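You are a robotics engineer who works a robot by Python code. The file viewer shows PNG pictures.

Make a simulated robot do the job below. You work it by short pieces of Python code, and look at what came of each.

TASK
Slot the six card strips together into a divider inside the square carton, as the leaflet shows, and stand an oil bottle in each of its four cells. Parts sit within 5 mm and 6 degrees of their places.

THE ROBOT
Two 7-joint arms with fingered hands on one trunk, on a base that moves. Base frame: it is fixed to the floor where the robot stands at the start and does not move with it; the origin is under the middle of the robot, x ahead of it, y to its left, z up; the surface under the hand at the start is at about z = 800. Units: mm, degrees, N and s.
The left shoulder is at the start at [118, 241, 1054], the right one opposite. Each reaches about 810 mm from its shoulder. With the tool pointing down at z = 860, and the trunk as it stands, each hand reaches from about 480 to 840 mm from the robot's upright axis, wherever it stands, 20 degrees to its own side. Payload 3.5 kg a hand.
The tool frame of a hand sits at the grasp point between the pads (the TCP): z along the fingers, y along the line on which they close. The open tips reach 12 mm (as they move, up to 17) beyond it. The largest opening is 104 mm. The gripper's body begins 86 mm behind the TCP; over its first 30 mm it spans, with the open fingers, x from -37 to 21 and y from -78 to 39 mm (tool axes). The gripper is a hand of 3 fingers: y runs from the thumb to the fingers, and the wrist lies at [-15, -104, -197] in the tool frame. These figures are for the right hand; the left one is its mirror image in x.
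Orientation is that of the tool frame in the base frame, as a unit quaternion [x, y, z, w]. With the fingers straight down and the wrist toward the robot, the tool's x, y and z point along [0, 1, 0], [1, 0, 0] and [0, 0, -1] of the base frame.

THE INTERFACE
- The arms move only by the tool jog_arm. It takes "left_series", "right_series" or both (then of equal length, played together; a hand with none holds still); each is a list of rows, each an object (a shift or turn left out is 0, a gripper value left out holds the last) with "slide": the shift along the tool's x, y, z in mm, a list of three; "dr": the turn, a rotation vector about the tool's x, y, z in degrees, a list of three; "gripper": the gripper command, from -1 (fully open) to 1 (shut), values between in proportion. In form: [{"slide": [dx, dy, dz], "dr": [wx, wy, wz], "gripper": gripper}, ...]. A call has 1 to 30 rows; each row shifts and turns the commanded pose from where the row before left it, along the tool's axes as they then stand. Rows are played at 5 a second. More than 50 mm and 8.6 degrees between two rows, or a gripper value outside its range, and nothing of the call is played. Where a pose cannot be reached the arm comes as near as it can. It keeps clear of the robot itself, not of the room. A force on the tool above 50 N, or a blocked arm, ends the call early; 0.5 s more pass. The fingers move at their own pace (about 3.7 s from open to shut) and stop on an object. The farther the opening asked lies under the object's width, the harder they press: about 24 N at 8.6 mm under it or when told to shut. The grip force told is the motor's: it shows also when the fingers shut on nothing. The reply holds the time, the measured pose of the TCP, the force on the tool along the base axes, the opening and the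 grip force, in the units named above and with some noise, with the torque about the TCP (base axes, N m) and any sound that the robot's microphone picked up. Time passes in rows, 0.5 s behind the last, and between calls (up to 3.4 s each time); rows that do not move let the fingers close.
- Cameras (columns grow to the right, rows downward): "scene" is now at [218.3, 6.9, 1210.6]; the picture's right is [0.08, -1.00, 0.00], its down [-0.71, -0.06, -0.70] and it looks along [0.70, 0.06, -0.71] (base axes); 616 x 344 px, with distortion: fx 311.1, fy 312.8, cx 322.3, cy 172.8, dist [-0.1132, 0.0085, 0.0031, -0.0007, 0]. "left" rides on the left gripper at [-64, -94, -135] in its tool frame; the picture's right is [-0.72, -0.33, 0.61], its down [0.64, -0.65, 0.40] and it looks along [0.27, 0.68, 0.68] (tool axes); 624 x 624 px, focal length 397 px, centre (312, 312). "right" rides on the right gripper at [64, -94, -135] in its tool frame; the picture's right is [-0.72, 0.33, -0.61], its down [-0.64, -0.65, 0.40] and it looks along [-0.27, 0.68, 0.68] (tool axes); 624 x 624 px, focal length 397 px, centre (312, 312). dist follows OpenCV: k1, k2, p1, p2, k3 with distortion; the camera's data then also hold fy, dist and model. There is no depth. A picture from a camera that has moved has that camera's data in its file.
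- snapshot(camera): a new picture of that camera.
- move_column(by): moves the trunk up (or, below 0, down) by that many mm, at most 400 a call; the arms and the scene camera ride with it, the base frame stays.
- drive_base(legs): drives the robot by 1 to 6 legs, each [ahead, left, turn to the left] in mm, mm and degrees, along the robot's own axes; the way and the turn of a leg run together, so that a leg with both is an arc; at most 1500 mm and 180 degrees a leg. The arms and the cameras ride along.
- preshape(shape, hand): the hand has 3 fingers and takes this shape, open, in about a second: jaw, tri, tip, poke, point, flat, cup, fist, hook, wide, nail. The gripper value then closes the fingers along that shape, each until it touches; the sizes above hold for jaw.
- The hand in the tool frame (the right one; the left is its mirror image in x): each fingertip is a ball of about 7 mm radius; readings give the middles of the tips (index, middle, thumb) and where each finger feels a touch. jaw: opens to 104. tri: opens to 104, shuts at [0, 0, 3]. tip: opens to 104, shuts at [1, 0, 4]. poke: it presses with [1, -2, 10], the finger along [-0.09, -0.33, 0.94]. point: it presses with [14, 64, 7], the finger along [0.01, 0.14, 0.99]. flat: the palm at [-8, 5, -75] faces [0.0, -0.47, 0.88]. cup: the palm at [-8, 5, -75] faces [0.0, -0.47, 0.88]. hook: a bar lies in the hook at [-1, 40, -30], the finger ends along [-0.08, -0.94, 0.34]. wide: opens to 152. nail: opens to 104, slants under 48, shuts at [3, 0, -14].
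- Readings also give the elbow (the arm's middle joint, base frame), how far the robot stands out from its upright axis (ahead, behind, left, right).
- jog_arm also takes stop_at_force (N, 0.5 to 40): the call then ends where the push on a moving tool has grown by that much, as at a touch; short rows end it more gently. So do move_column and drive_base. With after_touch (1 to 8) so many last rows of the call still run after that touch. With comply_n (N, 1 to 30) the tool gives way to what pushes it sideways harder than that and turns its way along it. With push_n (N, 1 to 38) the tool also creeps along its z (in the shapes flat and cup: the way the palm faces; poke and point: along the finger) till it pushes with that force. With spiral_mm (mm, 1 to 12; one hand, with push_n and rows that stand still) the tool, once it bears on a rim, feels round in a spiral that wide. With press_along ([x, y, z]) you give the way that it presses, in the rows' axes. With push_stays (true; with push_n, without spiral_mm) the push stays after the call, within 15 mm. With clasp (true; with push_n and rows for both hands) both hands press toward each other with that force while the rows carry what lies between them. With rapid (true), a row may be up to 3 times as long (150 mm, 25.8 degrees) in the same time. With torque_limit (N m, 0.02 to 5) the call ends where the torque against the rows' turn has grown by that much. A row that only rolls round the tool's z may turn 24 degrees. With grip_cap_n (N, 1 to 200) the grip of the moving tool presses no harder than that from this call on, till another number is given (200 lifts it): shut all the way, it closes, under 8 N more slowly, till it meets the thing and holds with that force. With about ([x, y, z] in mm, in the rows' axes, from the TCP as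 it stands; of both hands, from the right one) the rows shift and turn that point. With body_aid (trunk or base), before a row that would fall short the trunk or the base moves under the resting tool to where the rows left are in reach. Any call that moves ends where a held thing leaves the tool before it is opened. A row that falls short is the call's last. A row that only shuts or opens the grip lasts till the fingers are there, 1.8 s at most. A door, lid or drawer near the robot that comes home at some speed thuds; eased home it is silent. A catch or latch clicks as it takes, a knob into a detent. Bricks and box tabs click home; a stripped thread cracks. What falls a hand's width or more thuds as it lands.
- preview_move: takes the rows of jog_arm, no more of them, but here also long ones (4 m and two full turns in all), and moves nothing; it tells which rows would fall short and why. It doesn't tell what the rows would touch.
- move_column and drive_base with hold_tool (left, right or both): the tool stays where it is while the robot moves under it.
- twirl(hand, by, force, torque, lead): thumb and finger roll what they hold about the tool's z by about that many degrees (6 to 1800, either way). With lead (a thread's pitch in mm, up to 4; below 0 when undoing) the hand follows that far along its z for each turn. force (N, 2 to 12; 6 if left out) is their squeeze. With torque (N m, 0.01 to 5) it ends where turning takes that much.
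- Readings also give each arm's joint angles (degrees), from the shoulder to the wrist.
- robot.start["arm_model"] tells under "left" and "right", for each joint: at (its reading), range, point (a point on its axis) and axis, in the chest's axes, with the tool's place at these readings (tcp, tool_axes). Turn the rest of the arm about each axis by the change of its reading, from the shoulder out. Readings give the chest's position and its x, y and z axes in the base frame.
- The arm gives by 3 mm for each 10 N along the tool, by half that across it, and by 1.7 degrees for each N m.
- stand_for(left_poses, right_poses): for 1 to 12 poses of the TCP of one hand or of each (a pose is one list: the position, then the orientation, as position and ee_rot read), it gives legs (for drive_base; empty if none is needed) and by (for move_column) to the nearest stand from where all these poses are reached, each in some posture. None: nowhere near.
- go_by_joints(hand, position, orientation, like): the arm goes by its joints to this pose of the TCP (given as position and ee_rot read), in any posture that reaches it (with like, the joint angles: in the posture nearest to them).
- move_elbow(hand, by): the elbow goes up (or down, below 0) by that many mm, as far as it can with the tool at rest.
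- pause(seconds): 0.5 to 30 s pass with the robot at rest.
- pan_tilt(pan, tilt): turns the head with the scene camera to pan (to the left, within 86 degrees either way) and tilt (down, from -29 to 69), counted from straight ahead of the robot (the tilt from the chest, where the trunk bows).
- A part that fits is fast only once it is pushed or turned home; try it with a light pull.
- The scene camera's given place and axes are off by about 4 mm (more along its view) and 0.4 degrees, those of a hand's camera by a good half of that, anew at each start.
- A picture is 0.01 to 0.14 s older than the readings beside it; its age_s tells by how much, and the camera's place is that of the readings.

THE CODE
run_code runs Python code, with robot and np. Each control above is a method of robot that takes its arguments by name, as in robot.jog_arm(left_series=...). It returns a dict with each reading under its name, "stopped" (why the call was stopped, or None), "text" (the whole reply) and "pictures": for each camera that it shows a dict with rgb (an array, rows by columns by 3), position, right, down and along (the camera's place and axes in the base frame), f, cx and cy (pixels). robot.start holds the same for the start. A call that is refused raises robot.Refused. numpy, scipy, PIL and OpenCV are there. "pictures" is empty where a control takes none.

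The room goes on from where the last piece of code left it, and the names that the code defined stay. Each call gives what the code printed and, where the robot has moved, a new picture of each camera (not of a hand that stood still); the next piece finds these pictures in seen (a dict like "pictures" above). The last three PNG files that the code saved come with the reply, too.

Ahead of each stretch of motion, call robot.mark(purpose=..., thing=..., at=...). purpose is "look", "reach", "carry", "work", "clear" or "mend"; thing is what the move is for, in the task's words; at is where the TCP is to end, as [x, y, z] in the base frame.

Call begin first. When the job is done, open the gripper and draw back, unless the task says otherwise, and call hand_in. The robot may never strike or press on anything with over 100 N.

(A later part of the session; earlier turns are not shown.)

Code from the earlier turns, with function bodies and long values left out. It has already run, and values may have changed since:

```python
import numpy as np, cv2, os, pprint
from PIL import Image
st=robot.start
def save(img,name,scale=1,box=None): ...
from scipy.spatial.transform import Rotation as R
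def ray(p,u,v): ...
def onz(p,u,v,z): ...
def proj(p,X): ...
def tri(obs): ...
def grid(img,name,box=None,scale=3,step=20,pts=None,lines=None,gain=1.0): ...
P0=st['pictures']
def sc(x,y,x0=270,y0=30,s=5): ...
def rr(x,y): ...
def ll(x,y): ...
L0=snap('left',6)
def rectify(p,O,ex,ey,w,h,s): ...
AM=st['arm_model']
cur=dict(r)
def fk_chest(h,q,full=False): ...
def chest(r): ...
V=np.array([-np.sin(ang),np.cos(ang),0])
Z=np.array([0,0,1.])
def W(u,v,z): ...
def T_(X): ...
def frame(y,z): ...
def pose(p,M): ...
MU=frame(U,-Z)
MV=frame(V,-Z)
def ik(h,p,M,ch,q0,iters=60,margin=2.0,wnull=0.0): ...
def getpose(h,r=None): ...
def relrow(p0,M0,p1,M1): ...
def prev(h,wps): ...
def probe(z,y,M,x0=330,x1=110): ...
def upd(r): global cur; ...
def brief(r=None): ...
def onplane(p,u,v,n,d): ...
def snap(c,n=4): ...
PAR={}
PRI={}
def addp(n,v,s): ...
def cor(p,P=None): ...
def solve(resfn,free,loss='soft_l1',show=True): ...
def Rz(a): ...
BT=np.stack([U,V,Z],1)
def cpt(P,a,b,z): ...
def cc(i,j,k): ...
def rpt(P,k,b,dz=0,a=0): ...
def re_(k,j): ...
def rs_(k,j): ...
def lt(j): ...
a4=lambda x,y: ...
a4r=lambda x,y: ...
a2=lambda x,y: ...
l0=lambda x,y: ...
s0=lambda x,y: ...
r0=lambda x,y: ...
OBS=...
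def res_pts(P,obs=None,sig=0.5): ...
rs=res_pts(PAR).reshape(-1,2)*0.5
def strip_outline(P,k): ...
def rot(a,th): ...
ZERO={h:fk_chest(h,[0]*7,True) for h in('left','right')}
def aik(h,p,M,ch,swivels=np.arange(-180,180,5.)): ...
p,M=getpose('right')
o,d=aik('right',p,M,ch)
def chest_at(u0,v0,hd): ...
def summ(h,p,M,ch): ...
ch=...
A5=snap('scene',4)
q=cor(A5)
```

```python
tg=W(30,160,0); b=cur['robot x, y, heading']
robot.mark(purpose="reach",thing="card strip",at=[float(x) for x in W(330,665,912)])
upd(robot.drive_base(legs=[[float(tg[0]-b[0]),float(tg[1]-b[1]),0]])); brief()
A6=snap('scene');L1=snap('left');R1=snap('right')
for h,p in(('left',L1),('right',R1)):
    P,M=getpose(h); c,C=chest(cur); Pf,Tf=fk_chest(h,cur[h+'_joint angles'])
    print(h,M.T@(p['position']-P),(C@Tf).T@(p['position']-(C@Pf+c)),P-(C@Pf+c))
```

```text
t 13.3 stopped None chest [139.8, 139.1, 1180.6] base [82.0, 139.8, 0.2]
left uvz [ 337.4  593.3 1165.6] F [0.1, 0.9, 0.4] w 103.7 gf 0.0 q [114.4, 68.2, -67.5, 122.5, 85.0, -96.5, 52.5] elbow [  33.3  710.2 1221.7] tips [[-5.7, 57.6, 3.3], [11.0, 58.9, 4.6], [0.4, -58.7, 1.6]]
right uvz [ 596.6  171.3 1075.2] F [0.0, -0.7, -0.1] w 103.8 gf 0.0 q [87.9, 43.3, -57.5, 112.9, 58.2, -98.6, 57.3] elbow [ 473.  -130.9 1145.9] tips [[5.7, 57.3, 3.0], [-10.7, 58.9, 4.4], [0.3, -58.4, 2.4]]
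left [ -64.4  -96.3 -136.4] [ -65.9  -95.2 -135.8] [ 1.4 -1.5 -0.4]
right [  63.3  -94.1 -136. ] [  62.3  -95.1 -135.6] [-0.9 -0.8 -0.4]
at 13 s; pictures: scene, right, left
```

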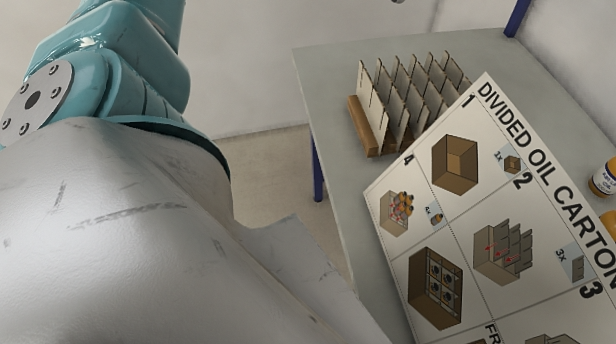

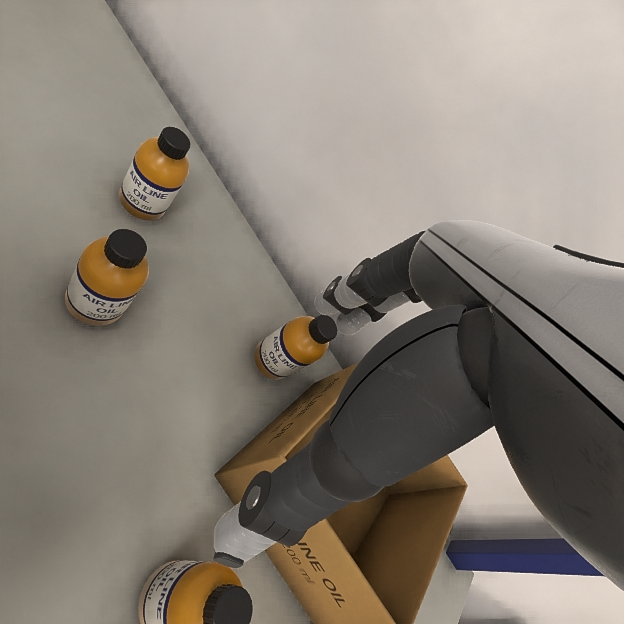

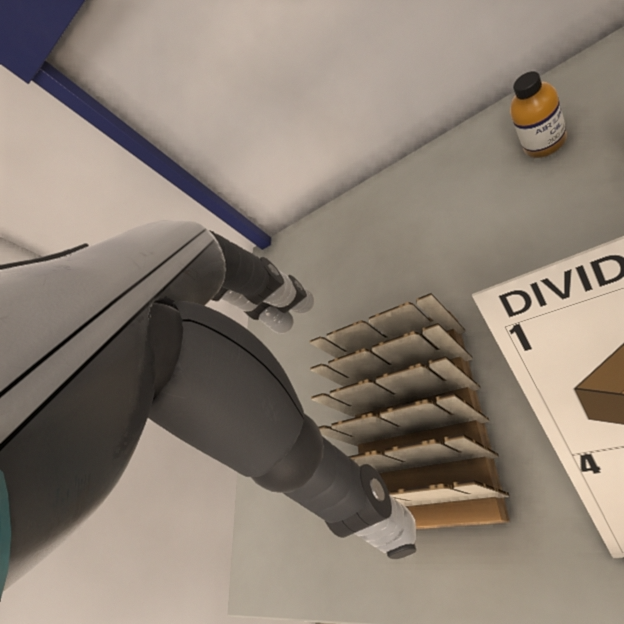

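```python
for c in('left','right','scene'):
    for i in range(3):
        o=robot.snapshot(camera=c); p=o['pictures'][c]; print(c,p['position'],np.array(p['along'])*1000,p['age_s'],list(o.keys()))
print(L1['position'],R1['position'],A6['position'])
upd(robot.pause(seconds=0.5)); brief()
A6=snap('scene');L1=snap('left');R1=snap('right')
for h,p in(('left',L1),('right',R1)):
    P,M=getpose(h); c,C=chest(cur); Pf,Tf=fk_chest(h,cur[h+'_joint angles'])
    print(h,p['position'],M.T@(p['position']-P),(C@Tf).T@(p['position']-(C@Pf+c)),P-(C@Pf+c))
grid(L1['rgb'],'a.png',(295,280,525,540),6,20,gain=1.3)
grid(A6['rgb'],'b.png',(335,40,495,170),9,10,gain=1.3)
```

```text
left [ 432.8  366.7 1302. ] [ 683.2  269.  -678.8] 0.044 ['stopped', 'text', 'taken', 'pictures']
left [ 432.8  366.7 1302. ] [ 683.2  269.  -678.8] 0.044 ['stopped', 'text', 'taken', 'pictures']
left [ 432.8  366.7 1302. ] [ 683.2  269.  -678.8] 0.044 ['stopped', 'text', 'taken', 'pictures']
right [ 524.     7.2 1211.2] [ 683.3 -268.4 -679.1] 0.028 ['stopped', 'text', 'taken', 'pictures']
right [ 524.     7.2 1211.2] [ 683.3 -268.4 -679.1] 0.028 ['stopped', 'text', 'taken', 'pictures']
right [ 524.     7.2 1211.2] [ 683.3 -268.4 -679.1] 0.028 ['stopped', 'text', 'taken', 'pictures']
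scene [ 206.4  198.4 1322.5] [ 328.5  470.  -819.3] 0.037 ['stopped', 'text', 'taken', 'pictures']
scene [ 206.4  198.4 1322.5] [ 328.5  470.  -819.3] 0.037 ['stopped', 'text', 'taken', 'pictures']
scene [ 206.4  198.4 1322.5] [ 328.5  470.  -819.3] 0.037 ['stopped', 'text', 'taken', 'pictures']
[ 432.8  366.7 1302. ] [ 524.     7.2 1211.2] [ 206.4  198.4 1322.5]
t 13.8 stopped None chest [139.8, 139.0, 1180.6] base [82.3, 140.3, 0.2]
left uvz [ 337.5  593.1 1165.9] F [-0.6, -0.1, 0.2] w 103.7 gf 0.0 q [114.4, 68.2, -67.5, 122.5, 85.0, -96.5, 52.5] elbow [  33.3  710.2 1221.7] tips [[-5.7, 57.6, 3.3], [11.0, 58.9, 4.6], [0.4, -58.7, 1.6]]
right uvz [ 596.6  171.3 1075.3] F [0.2, 0.0, 0.5] w 103.8 gf 0.1 q [87.9, 43.3, -57.5, 112.9, 58.2, -98.6, 57.3] elbow [ 471.7 -126.5 1151.8] tips [[5.7, 57.3, 3.0], [-10.7, 58.9, 4.4], [0.3, -58.4, 2.4]]
left_mean force [0.14, 0.1, 0.21]
right_mean force [-0.11, -0.32, 0.23]
left [ 432.7  366.5 1302.3] [ -64.4  -96.4 -136.4] [ -65.9  -95.2 -136. ] [ 1.4 -1.6 -0.3]
right [ 523.9    7.1 1211.3] [  63.2  -94.2 -136. ] [  62.3  -95.2 -135.7] [-0.9 -0.7 -0.4]
at 14 s; pictures: scene, a.png, b.png
```

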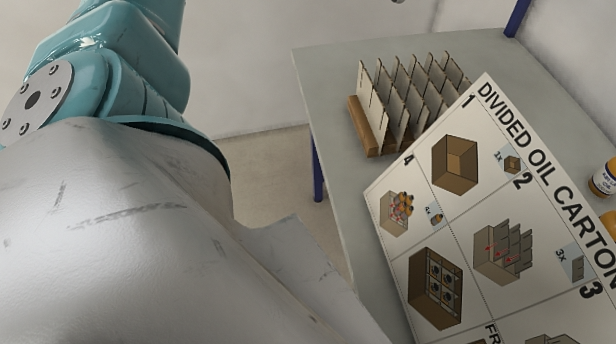

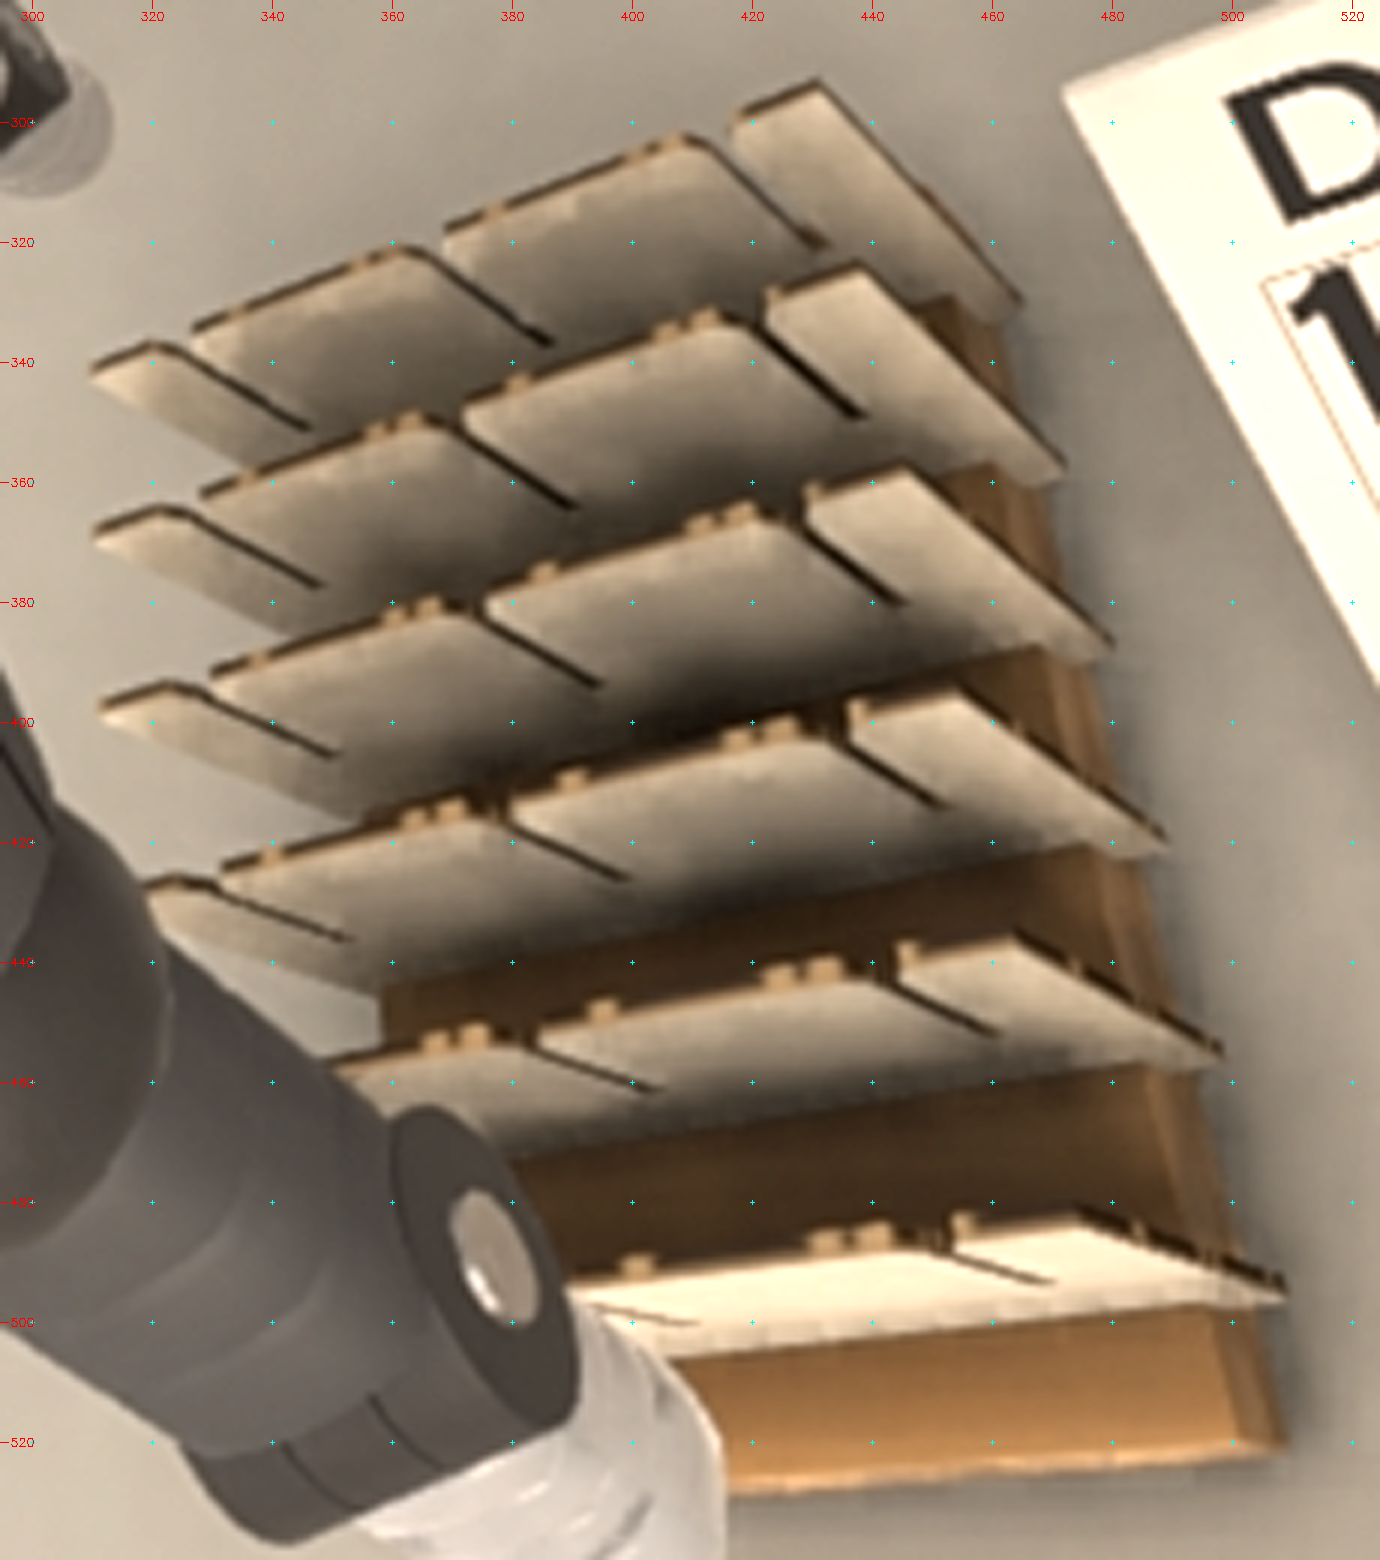

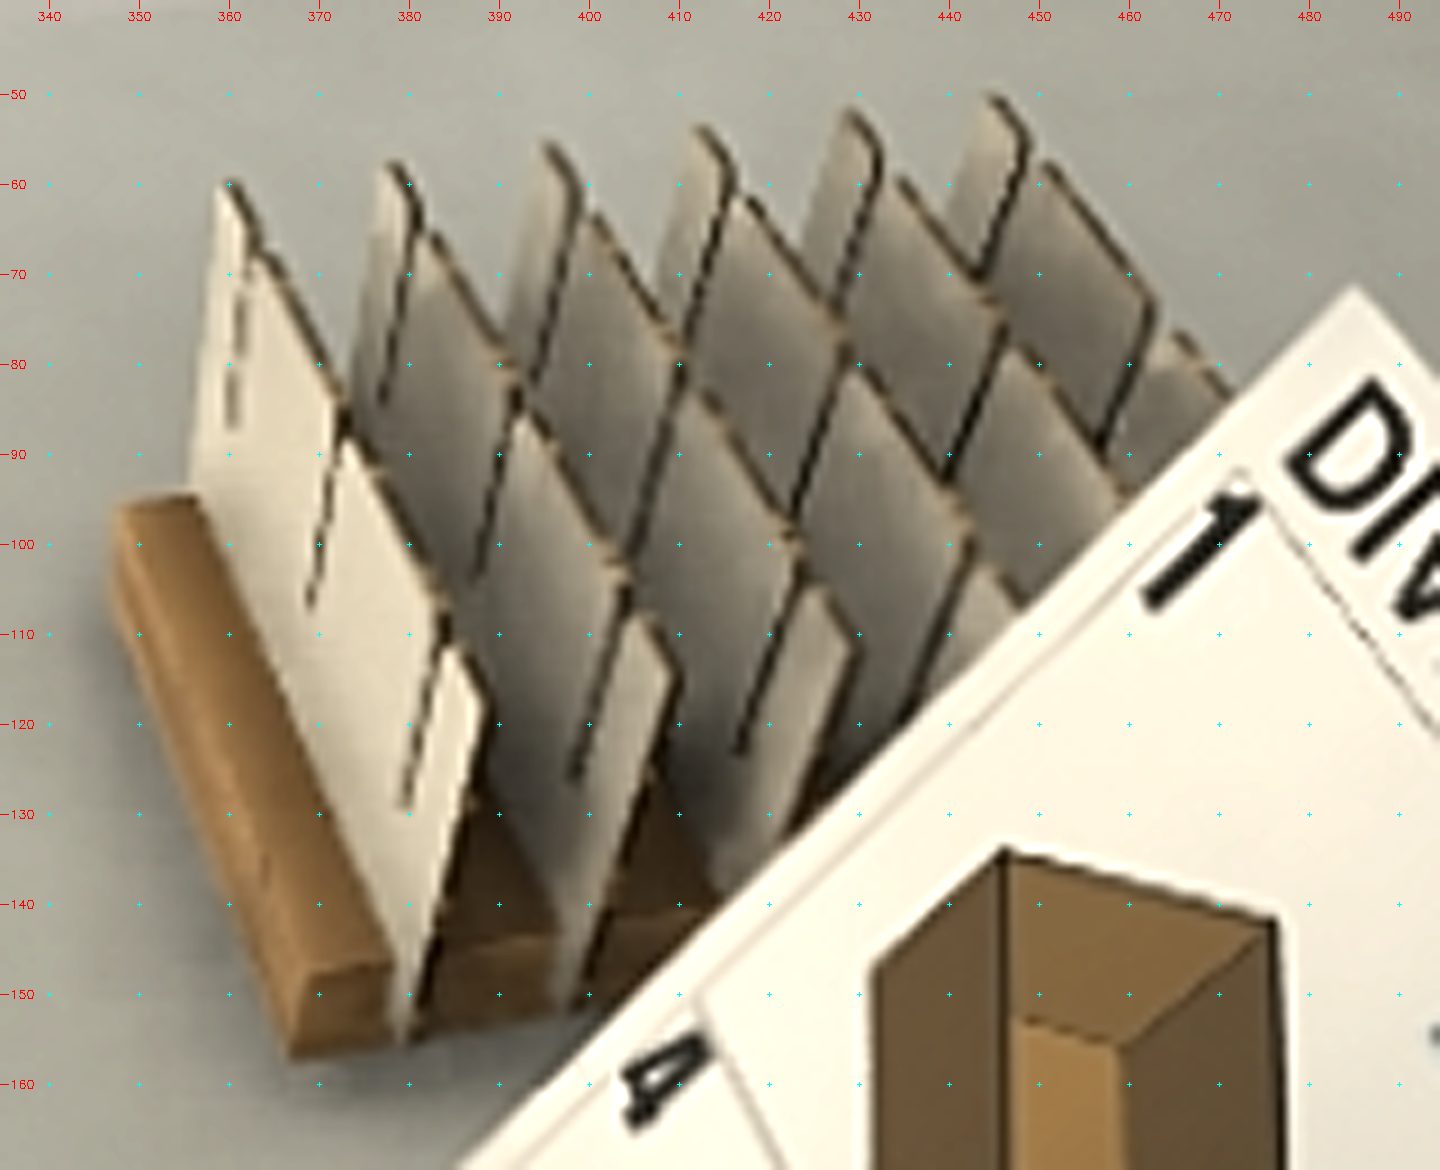

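```python
l1=lambda x,y: sc(x,y,295,280,6); a6=lambda x,y: sc(x,y,335,40,9)
addp('sH',108,10); addp('sD',55,10)
rb_=lambda k,j:(lambda P: rpt(P,k,j*P['sL']/2,-P['sH']))
rd_=lambda k,j:(lambda P: rpt(P,k,j*P['sp'],-P['sD'],-1.5))
for k,px in {3:(99,712),4:(94,534),5:(90,370)}.items(): OBS.append((L1,re_(k,1),l1(*px)))
for k,px in {0:(1076,1204),1:(1016,927),2:(960,680),3:(907,463),4:(860,261),5:(818,82)}.items(): OBS.append((L1,re_(k,-1),l1(*px)))
for k,px in {0:(1287,1290),1:(1226,1054),2:(1169,840),3:(1116,646),4:(1068,465),5:(1026,303)}.items(): OBS.append((L1,rb_(k,-1),l1(*px)))
for (k,j),px in {(0,-1):(1050,1284),(1,-1):(998,1035),(2,-1):(945,808),(3,-1):(903,605),(4,-1):(860,418),(1,0):(660,1091),(2,0):(627,880),(3,0):(600,688),(4,0):(575,510),(2,1):(350,940),(3,1):(336,757),(4,1):(322,588)}.items(): OBS.append((L1,rd_(k,j),l1(*px)))
for k,px in enumerate([(227,179),(390,161),(547,143),(699,125),(847,108),(991,93)]): OBS.append((A6,re_(k,1),a6(*px)))
for k,px in enumerate([(490,698),(678,672),(860,647)]): OBS.append((A6,re_(k,-1),a6(*px)))
OBS+=[(A6,rb_(0,-1),a6(410,1043)),(A6,lt(1),a6(1355,282)),(L1,lt(1),l1(1060,92))]
s=solve(res_pts,list(PAR))
# camera-derived tool pose
MOUNT={}
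for h in('left','right'):
    p=P0[h]; c,C=chest(st); Pf,Tf=fk_chest(h,AM[h]['at']); M=C@Tf
    Mc=np.stack([p['right'],p['down'],p['along']],1)
    MOUNT[h]=(np.array([64.3*(1 if h=='right' else -1),-94.2,-135.7]),R.from_matrix(M.T@Mc).as_matrix())
    print(np.round(MOUNT[h][1].T,3).tolist())
def tool_of(p):
    t,Mm=MOUNT[p['cam']]; Mc=R.from_matrix(np.stack([p['right'],p['down'],p['along']],1)).as_matrix(); M=Mc@Mm.T
    return np.array(p['position'])-M@t,M
def here(h):
    p=robot.snapshot(camera=h)['pictures'][h]; p['cam']=h; return tool_of(p)
for h in('left','right'): print(T_(here(h)[0]),T_(cur[h+'_position']))
def prev2(wl,wr):
    a={}
    for h,wps in(('left',wl),('right',wr)):
        p,M=here(h);rows=[]
        for p1,M1 in wps:
            rows.append(relrow(p,M,p1,M1));p,M=np.array(p1,float),M1
        a[h+'_series']=rows
    return robot.preview_move(**a)
B0=np.array([86,139,0.]); X_=np.array([1.,0,0]);Y_=np.array([0,1.,0])
def Ry(a): return rot([0,1,0],a)
def Rx(a): return rot([1,0,0],a)
for bL,xl,xr in [(0,-45,33),(10,-40,33),(20,-35,33),(20,-45,33),(30,-35,33),(30,-45,33),(40,-45,33)]:
    Ms=frame(-Y_,rot(Y_,-45)@(-Z)); O=B0+[500,0,1230]
    ML=Ms@Ry(bL); pL=O+Ms@[xl,0,10]; MR=Ms@Rz(180); pR=O+Ms@[xr,0,4]
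    o=prev2([(pL,ML)]*2,[(pR-MR[:,2]*60+[0,-100,0],MR),(pR,MR)])
    print(bL,xl,xr,[l[:230] for l in o['text'].split('\n') if 'fingertips' not in l],summ('left',pL,ML,chest(cur)),summ('right',pR,MR,chest(cur)))
```

```text
rms 0.75 scene_t0=-0.94(1.26) scene_r0=-0.48(0.09) scene_t1=1.35(0.90) scene_r1=-0.21(0.08) scene_t2=0.48(0.66) scene_r2=0.10(0.06) left_t0=0.23(1.21) left_r0=0.26(0.13) left_t1=1.36(1.16) left_r1=-0.28(0.12) left_t2=-2.34(1.40) left_r2=-0.33(0.09) right_t0=-0.51(1.32) right_r0=0.07(0.14) right_t1=-0.66(1.26) right_r1=-0.02(0.14) right_t2=1.26(1.69) right_r2=-0.01(0.14) cu=761.59(2.79) cv=20.12(0.98) ca=0.21(0.15) cW=186.64(1.00) zt=800.99(2.04) cH=122.69(0.79) ru=328.79(1.03) rv=701.13(1.35) ra=-0.93(0.11) rp=40.08(0.11) sL=176.91(0.60) rz=922.79(1.22) sp=65.02(0.28) lu=416.01(1.02) lv=331.21(0.97) la=-0.28(0.15) lz=1065.53(1.04) lW=421.43(1.11) sH=110.13(0.92) sD=55.57(0.63)
[[-0.719, -0.326, 0.614], [0.641, -0.653, 0.403], [0.269, 0.684, 0.678]]
[[-0.72, 0.326, -0.613], [-0.64, -0.653, 0.405], [-0.268, 0.684, 0.679]]
[ 335.4  592.2 1166.6] [ 337.5  593.1 1165.9]
[ 596.9  170.1 1075.6] [ 596.6  171.3 1075.3]
0 -45 33 ['every row is in reach'] d346[35,140] d416[25,145]
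10 -40 33 ['every row is in reach'] d320[30,140] d416[25,145]
20 -35 33 ['every row is in reach'] d297[15,145] d416[25,145]
20 -45 33 ['every row is in reach'] d289[15,145] d416[25,145]
30 -35 33 ['every row is in reach'] d274[5,150] d416[25,145]
30 -45 33 ['every row is in reach'] d267[5,150] d416[25,145]
40 -45 33 ['left hand would fall short: row 1 (row 1: joint 4 at its end (1 is at the shoulder); short by 125.0 mm and 50.0 degrees; another posture of the arm reaches the last pose; with body_aid the robot looks for a place from which the ro'] d251[--] d416[25,145]
at 14 s; pictures: scene
```

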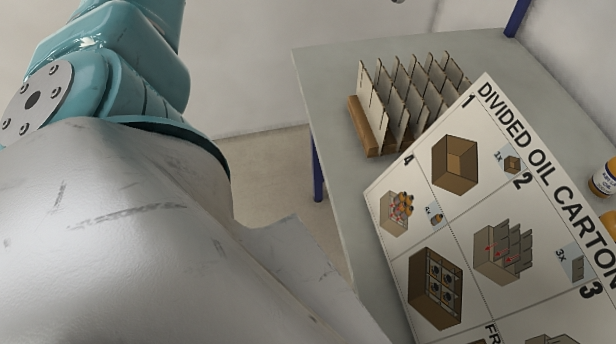

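```python
from scipy.spatial.transform import Slerp
from scipy.ndimage import gaussian_filter1d
def dense(start,wps,step=40.,rstep=7.,blend=0.6):
    K=[start]+[(np.array(p,float),M) for p,M in wps]
    d=[max(np.linalg.norm(K[i+1][0]-K[i][0])/step,np.degrees(R.from_matrix(K[i][1].T@K[i+1][1]).magnitude())/rstep,1e-3) for i in range(len(K)-1)]
    s=np.r_[0,np.cumsum(d)]; ss=np.linspace(0,s[-1],401)
    Pp=np.stack([np.interp(ss,s,[k[0][j] for k in K]) for j in range(3)],1)
    Q=Slerp(s,R.from_matrix([k[1] for k in K]))(np.clip(ss,0,s[-1])).as_quat()
    for i in range(1,len(Q)):
        if Q[i]@Q[i-1]<0: Q[i]*=-1
    if len(wps)>1 and blend>0:
        sg=min(blend/s[-1]*400,90)
        def sm(A):
            E=np.vstack([2*A[0]-A[:0:-1],A,2*A[-1]-A[-2::-1]]); return gaussian_filter1d(E,sg,axis=0)[400:801]
        Pp=sm(Pp);Q=sm(Q)
    return Pp,Q,s[-1]
def timing(n,ramp=3):
    v=np.array([min(1,(i+1)/(ramp+1),(n-i)/(ramp+1)) for i in range(n)]); return np.cumsum(v)/v.sum()
def nrows(L):
    n=1
    while np.max(np.diff(np.r_[0,timing(n)]))*L>1.0: n+=1
    return n
def mkrows(start,D,n,g=None,gspan=(0,1),g0=None):
    Pp,Q,L=D; p,M=start; rows=[];poses=[]
    for i,f in enumerate(timing(n)):
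        x=f*400;j=min(int(x),399);w=x-j
        p1=Pp[j]*(1-w)+Pp[j+1]*w; M1=R.from_quat(Q[j]*(1-w)+Q[j+1]*w).as_matrix()
        row=relrow(p,M,p1,M1)
        if g is not None and i>=gspan[0]*n: row['gripper']=float(g)
        rows.append(row);poses.append((p1,M1));p,M=p1,M1
    return rows,poses
def gval(w): return float(np.clip(1-2*w/104.,-1,1))
def plan(left=None,right=None,gl=None,gr=None,step=40.,rstep=7.,blend=0.6,nmin=1,gfrom=0,starts=None):
    H={h:w for h,w in(('left',left),('right',right)) if w is not None}
    S_={h:(starts[h] if starts and h in starts else here(h)) for h in H}; D={h:dense(S_[h],H[h],step,rstep,blend) for h in H}
    n=max(nmin,max(nrows(D[h][2]) for h in H)); rows={};poses={}
    for h in H: rows[h+'_series'],poses[h]=mkrows(S_[h],D[h],n,{'left':gl,'right':gr}[h],(gfrom,1))
    return rows,poses,n,S_
def check(pl):
    rows,poses,n,S_=pl; idx=sorted(set(np.linspace(0,n-1,min(n,30)).round().astype(int)))
    a={}
    for h in poses:
        p,M=here(h);rr_=[]
        for i in idx: rr_.append(relrow(p,M,*poses[h][i]));p,M=poses[h][i]
        a[h+'_series']=rr_
    t=[l for l in robot.preview_move(**a)['text'].split('\n') if 'fingertips' not in l]
    return t==['every row is in reach'],t
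def run(pl,force=False,**kw):
    rows,poses,n,S_=pl
    ok,t=check(pl)
    if not ok:
        print('PREVIEW',t)
        if not force: raise RuntimeError('not in reach')
    k=int(np.ceil(n/30)); m=int(np.ceil(n/k))
    for i in range(0,n,m):
        r=upd(robot.jog_arm(**{a:b[i:i+m] for a,b in rows.items()},**kw))
        if r['stopped']: print('STOPPED',r['stopped']); break
    return r
def go(left=None,right=None,gl=None,gr=None,step=40.,rstep=7.,blend=0.6,nmin=1,gfrom=0,**kw):
    return run(plan(left,right,gl,gr,step,rstep,blend,nmin,gfrom),**kw)
def mark(purpose,thing,at): robot.mark(purpose=purpose,thing=thing,at=[round(float(x),1) for x in at])
def rackM(): return frame(BT@Rz(PAR['ra'])@X_,-Z)
pg=rpt(PAR,0,-40,-10); ML=rackM()@Ry(15)
mark('reach','card strip',pg)
go(left=[(pg+Z*150+V*-10,ML),(pg+Z*45,ML)],gl=gval(24),step=30); brief()
L2=snap('left'); A7=snap('scene'); print(T_(tool_of(L2)[0]),T_(pg))
q=cor(L2); grid(L2['rgb'],'a.png',(150,150,624,624),3,0,gain=1.2,lines=[proj(q,strip_outline(PAR,k)) for k in range(6)])
grid(A7['rgb'],'b.png',(270,0,470,150),7,10,gain=1.3)
```

```text
t 16.4 stopped None chest [139.8, 139.1, 1180.6] base [82.3, 140.3, 0.2]
left uvz [330.  662.8 956.3] F [0.0, 0.2, 0.7] w 23.4 gf 0.1 q [84.9, 84.3, -81.3, 128.4, 56.7, -58.8, 26.0] elbow [ -41.9  708.8 1167.8] tips [[-5.9, 19.4, 4.0], [11.4, 18.9, 2.6], [0.4, -19.7, 2.8]]
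right uvz [ 596.6  171.3 1075.3] F [0.4, 0.2, 0.1] w 103.8 gf 0.0 q [87.9, 43.3, -57.5, 112.9, 58.2, -98.6, 57.3] elbow [ 471.7 -126.5 1151.8] tips [[5.7, 57.3, 3.0], [-10.7, 58.9, 4.4], [0.3, -58.4, 2.4]]
left joints allow a turn about the tool's z of [200.0, -130.0]
[329.9 662.4 956. ] [328.1 661.1 912.8]
at 16 s; pictures: scene, left, a.png, b.png
```

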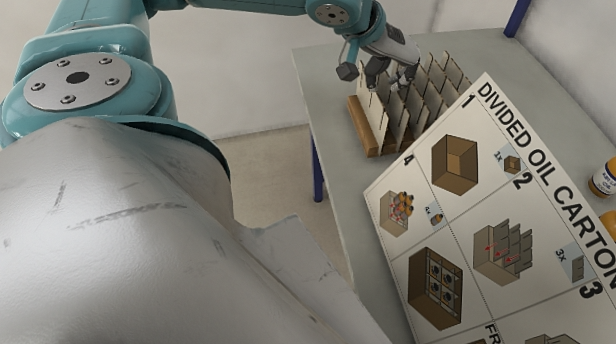

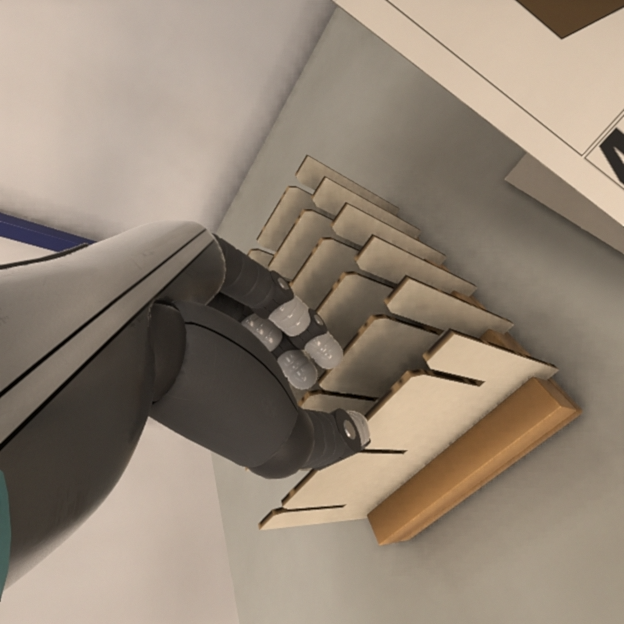

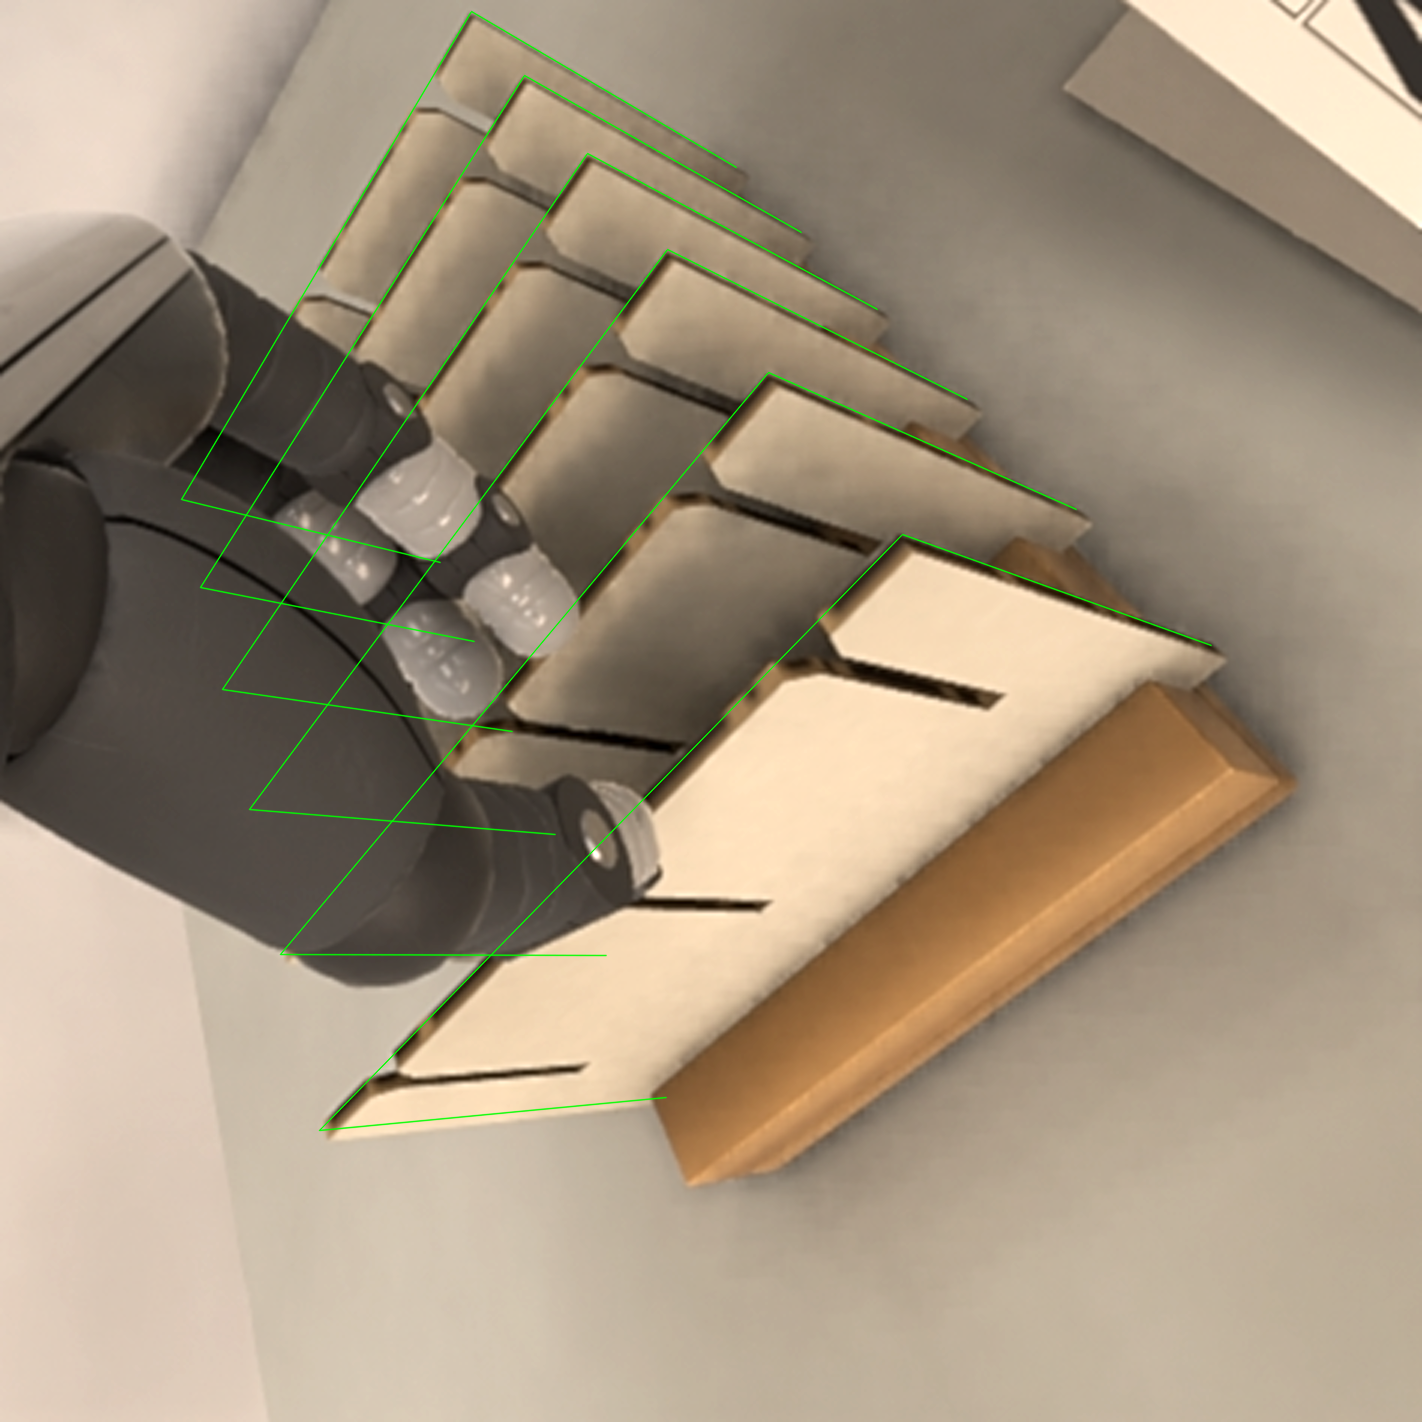

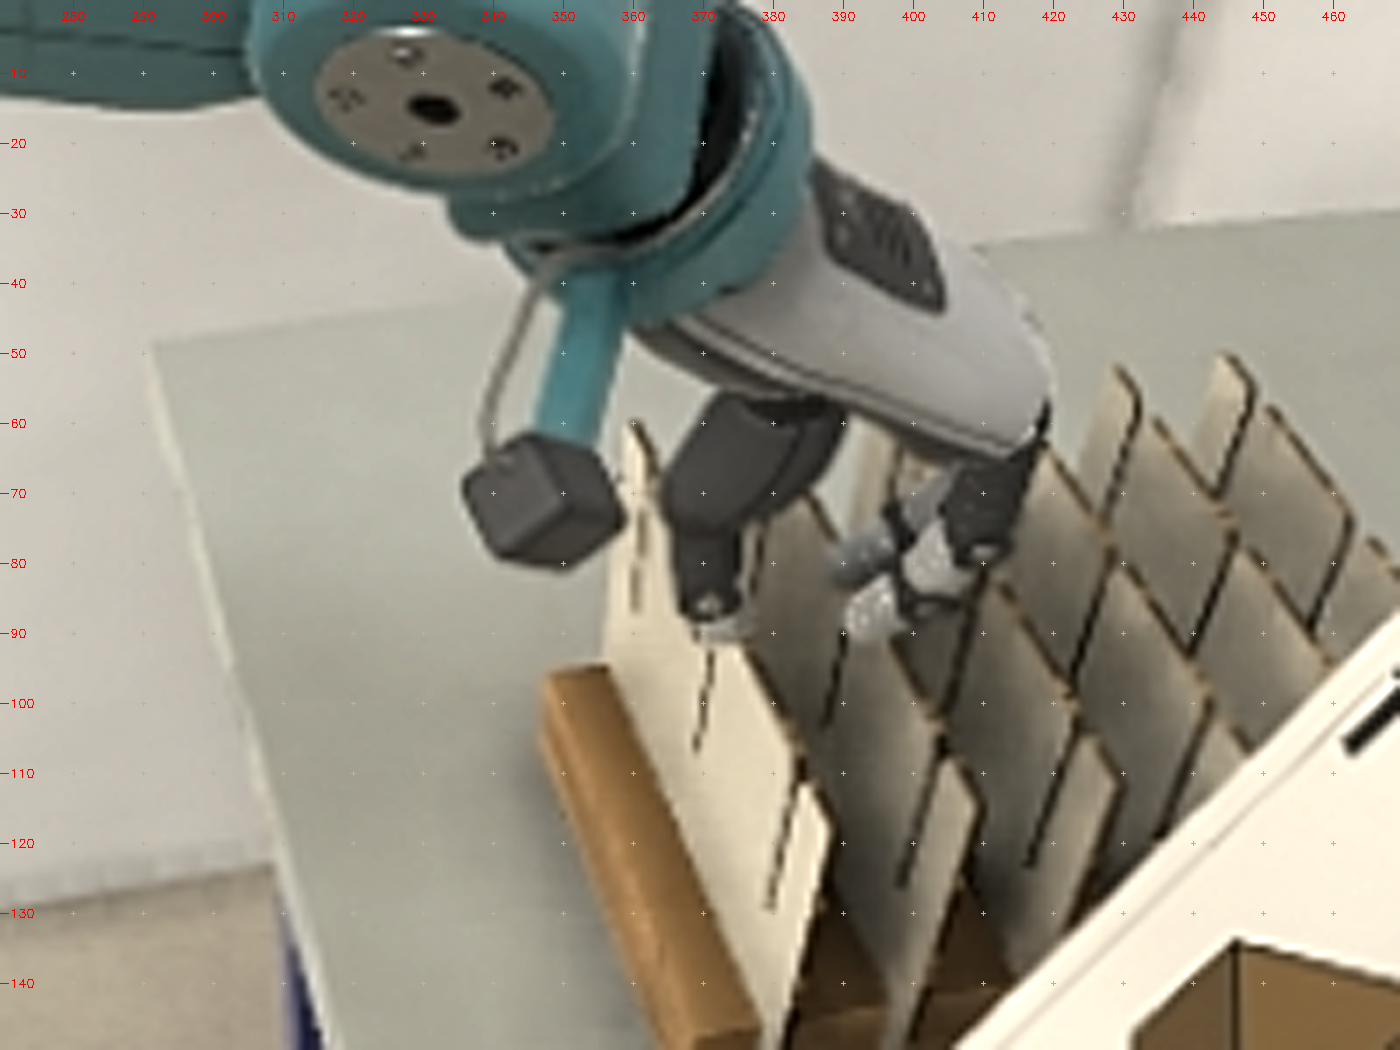

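```python
grid(L2['rgb'],'a.png',(200,220,400,490),5,20,gain=1.8)
tp,tM=tool_of(L2); q=cor(L2); qs=cor(A7)
l2=lambda x,y: sc(x,y,150,150,3); a7=lambda x,y: sc(x,y,270,0,7)
def totool(X): return tM.T@(X-tp)
print('tips px',proj(q,[tp+tM@np.array(t) for t in cur['left_fingertips']]),proj(qs,[tp+tM@np.array(t) for t in cur['left_fingertips']]))
for n,a,b in[('idx PIP pin',l2(396,402),a7(985,551)),('idx DIP pin',l2(503,506),a7(930,606)),('thumb IP pin',l2(598,838),a7(710,605))]:
    X,e=tri([(q,*a),(qs,*b)]); print(n,totool(X),e)
# side view of the hand from the scene camera on the plane of the index finger
img=rectify(qs,tp+tM@np.array([-8,-90,-110]),tM[:,1],tM[:,2],180,140,7)
for yy in range(-80,90,10):
    for zz in range(-100,30,10): cv2.drawMarker(img,((yy+90)*7,(zz+110)*7),(0,255,255) if yy and zz else (255,0,0),cv2.MARKER_CROSS,5,1)
Image.fromarray(np.clip(img*1.5,0,255).astype(np.uint8)).save('b.png'); print(totool(qs['position']))
```

```text
tips px [[327.4 352. ]
 [300.1 373.5]
 [347.2 428.5]] [[393.9  87.8]
 [391.   79.6]
 [372.8  87.4]]
idx PIP pin [-15.   36.4 -32.1] [0.3, 0.3]
idx DIP pin [-13.1  29.8  -7.8] [0.5, 0.5]
thumb IP pin [ -7.6 -29.1 -13.9] [0.5, 0.5]
[-299.1 -204.6 -457.5]
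at 16 s; pictures: a.png, b.png
```

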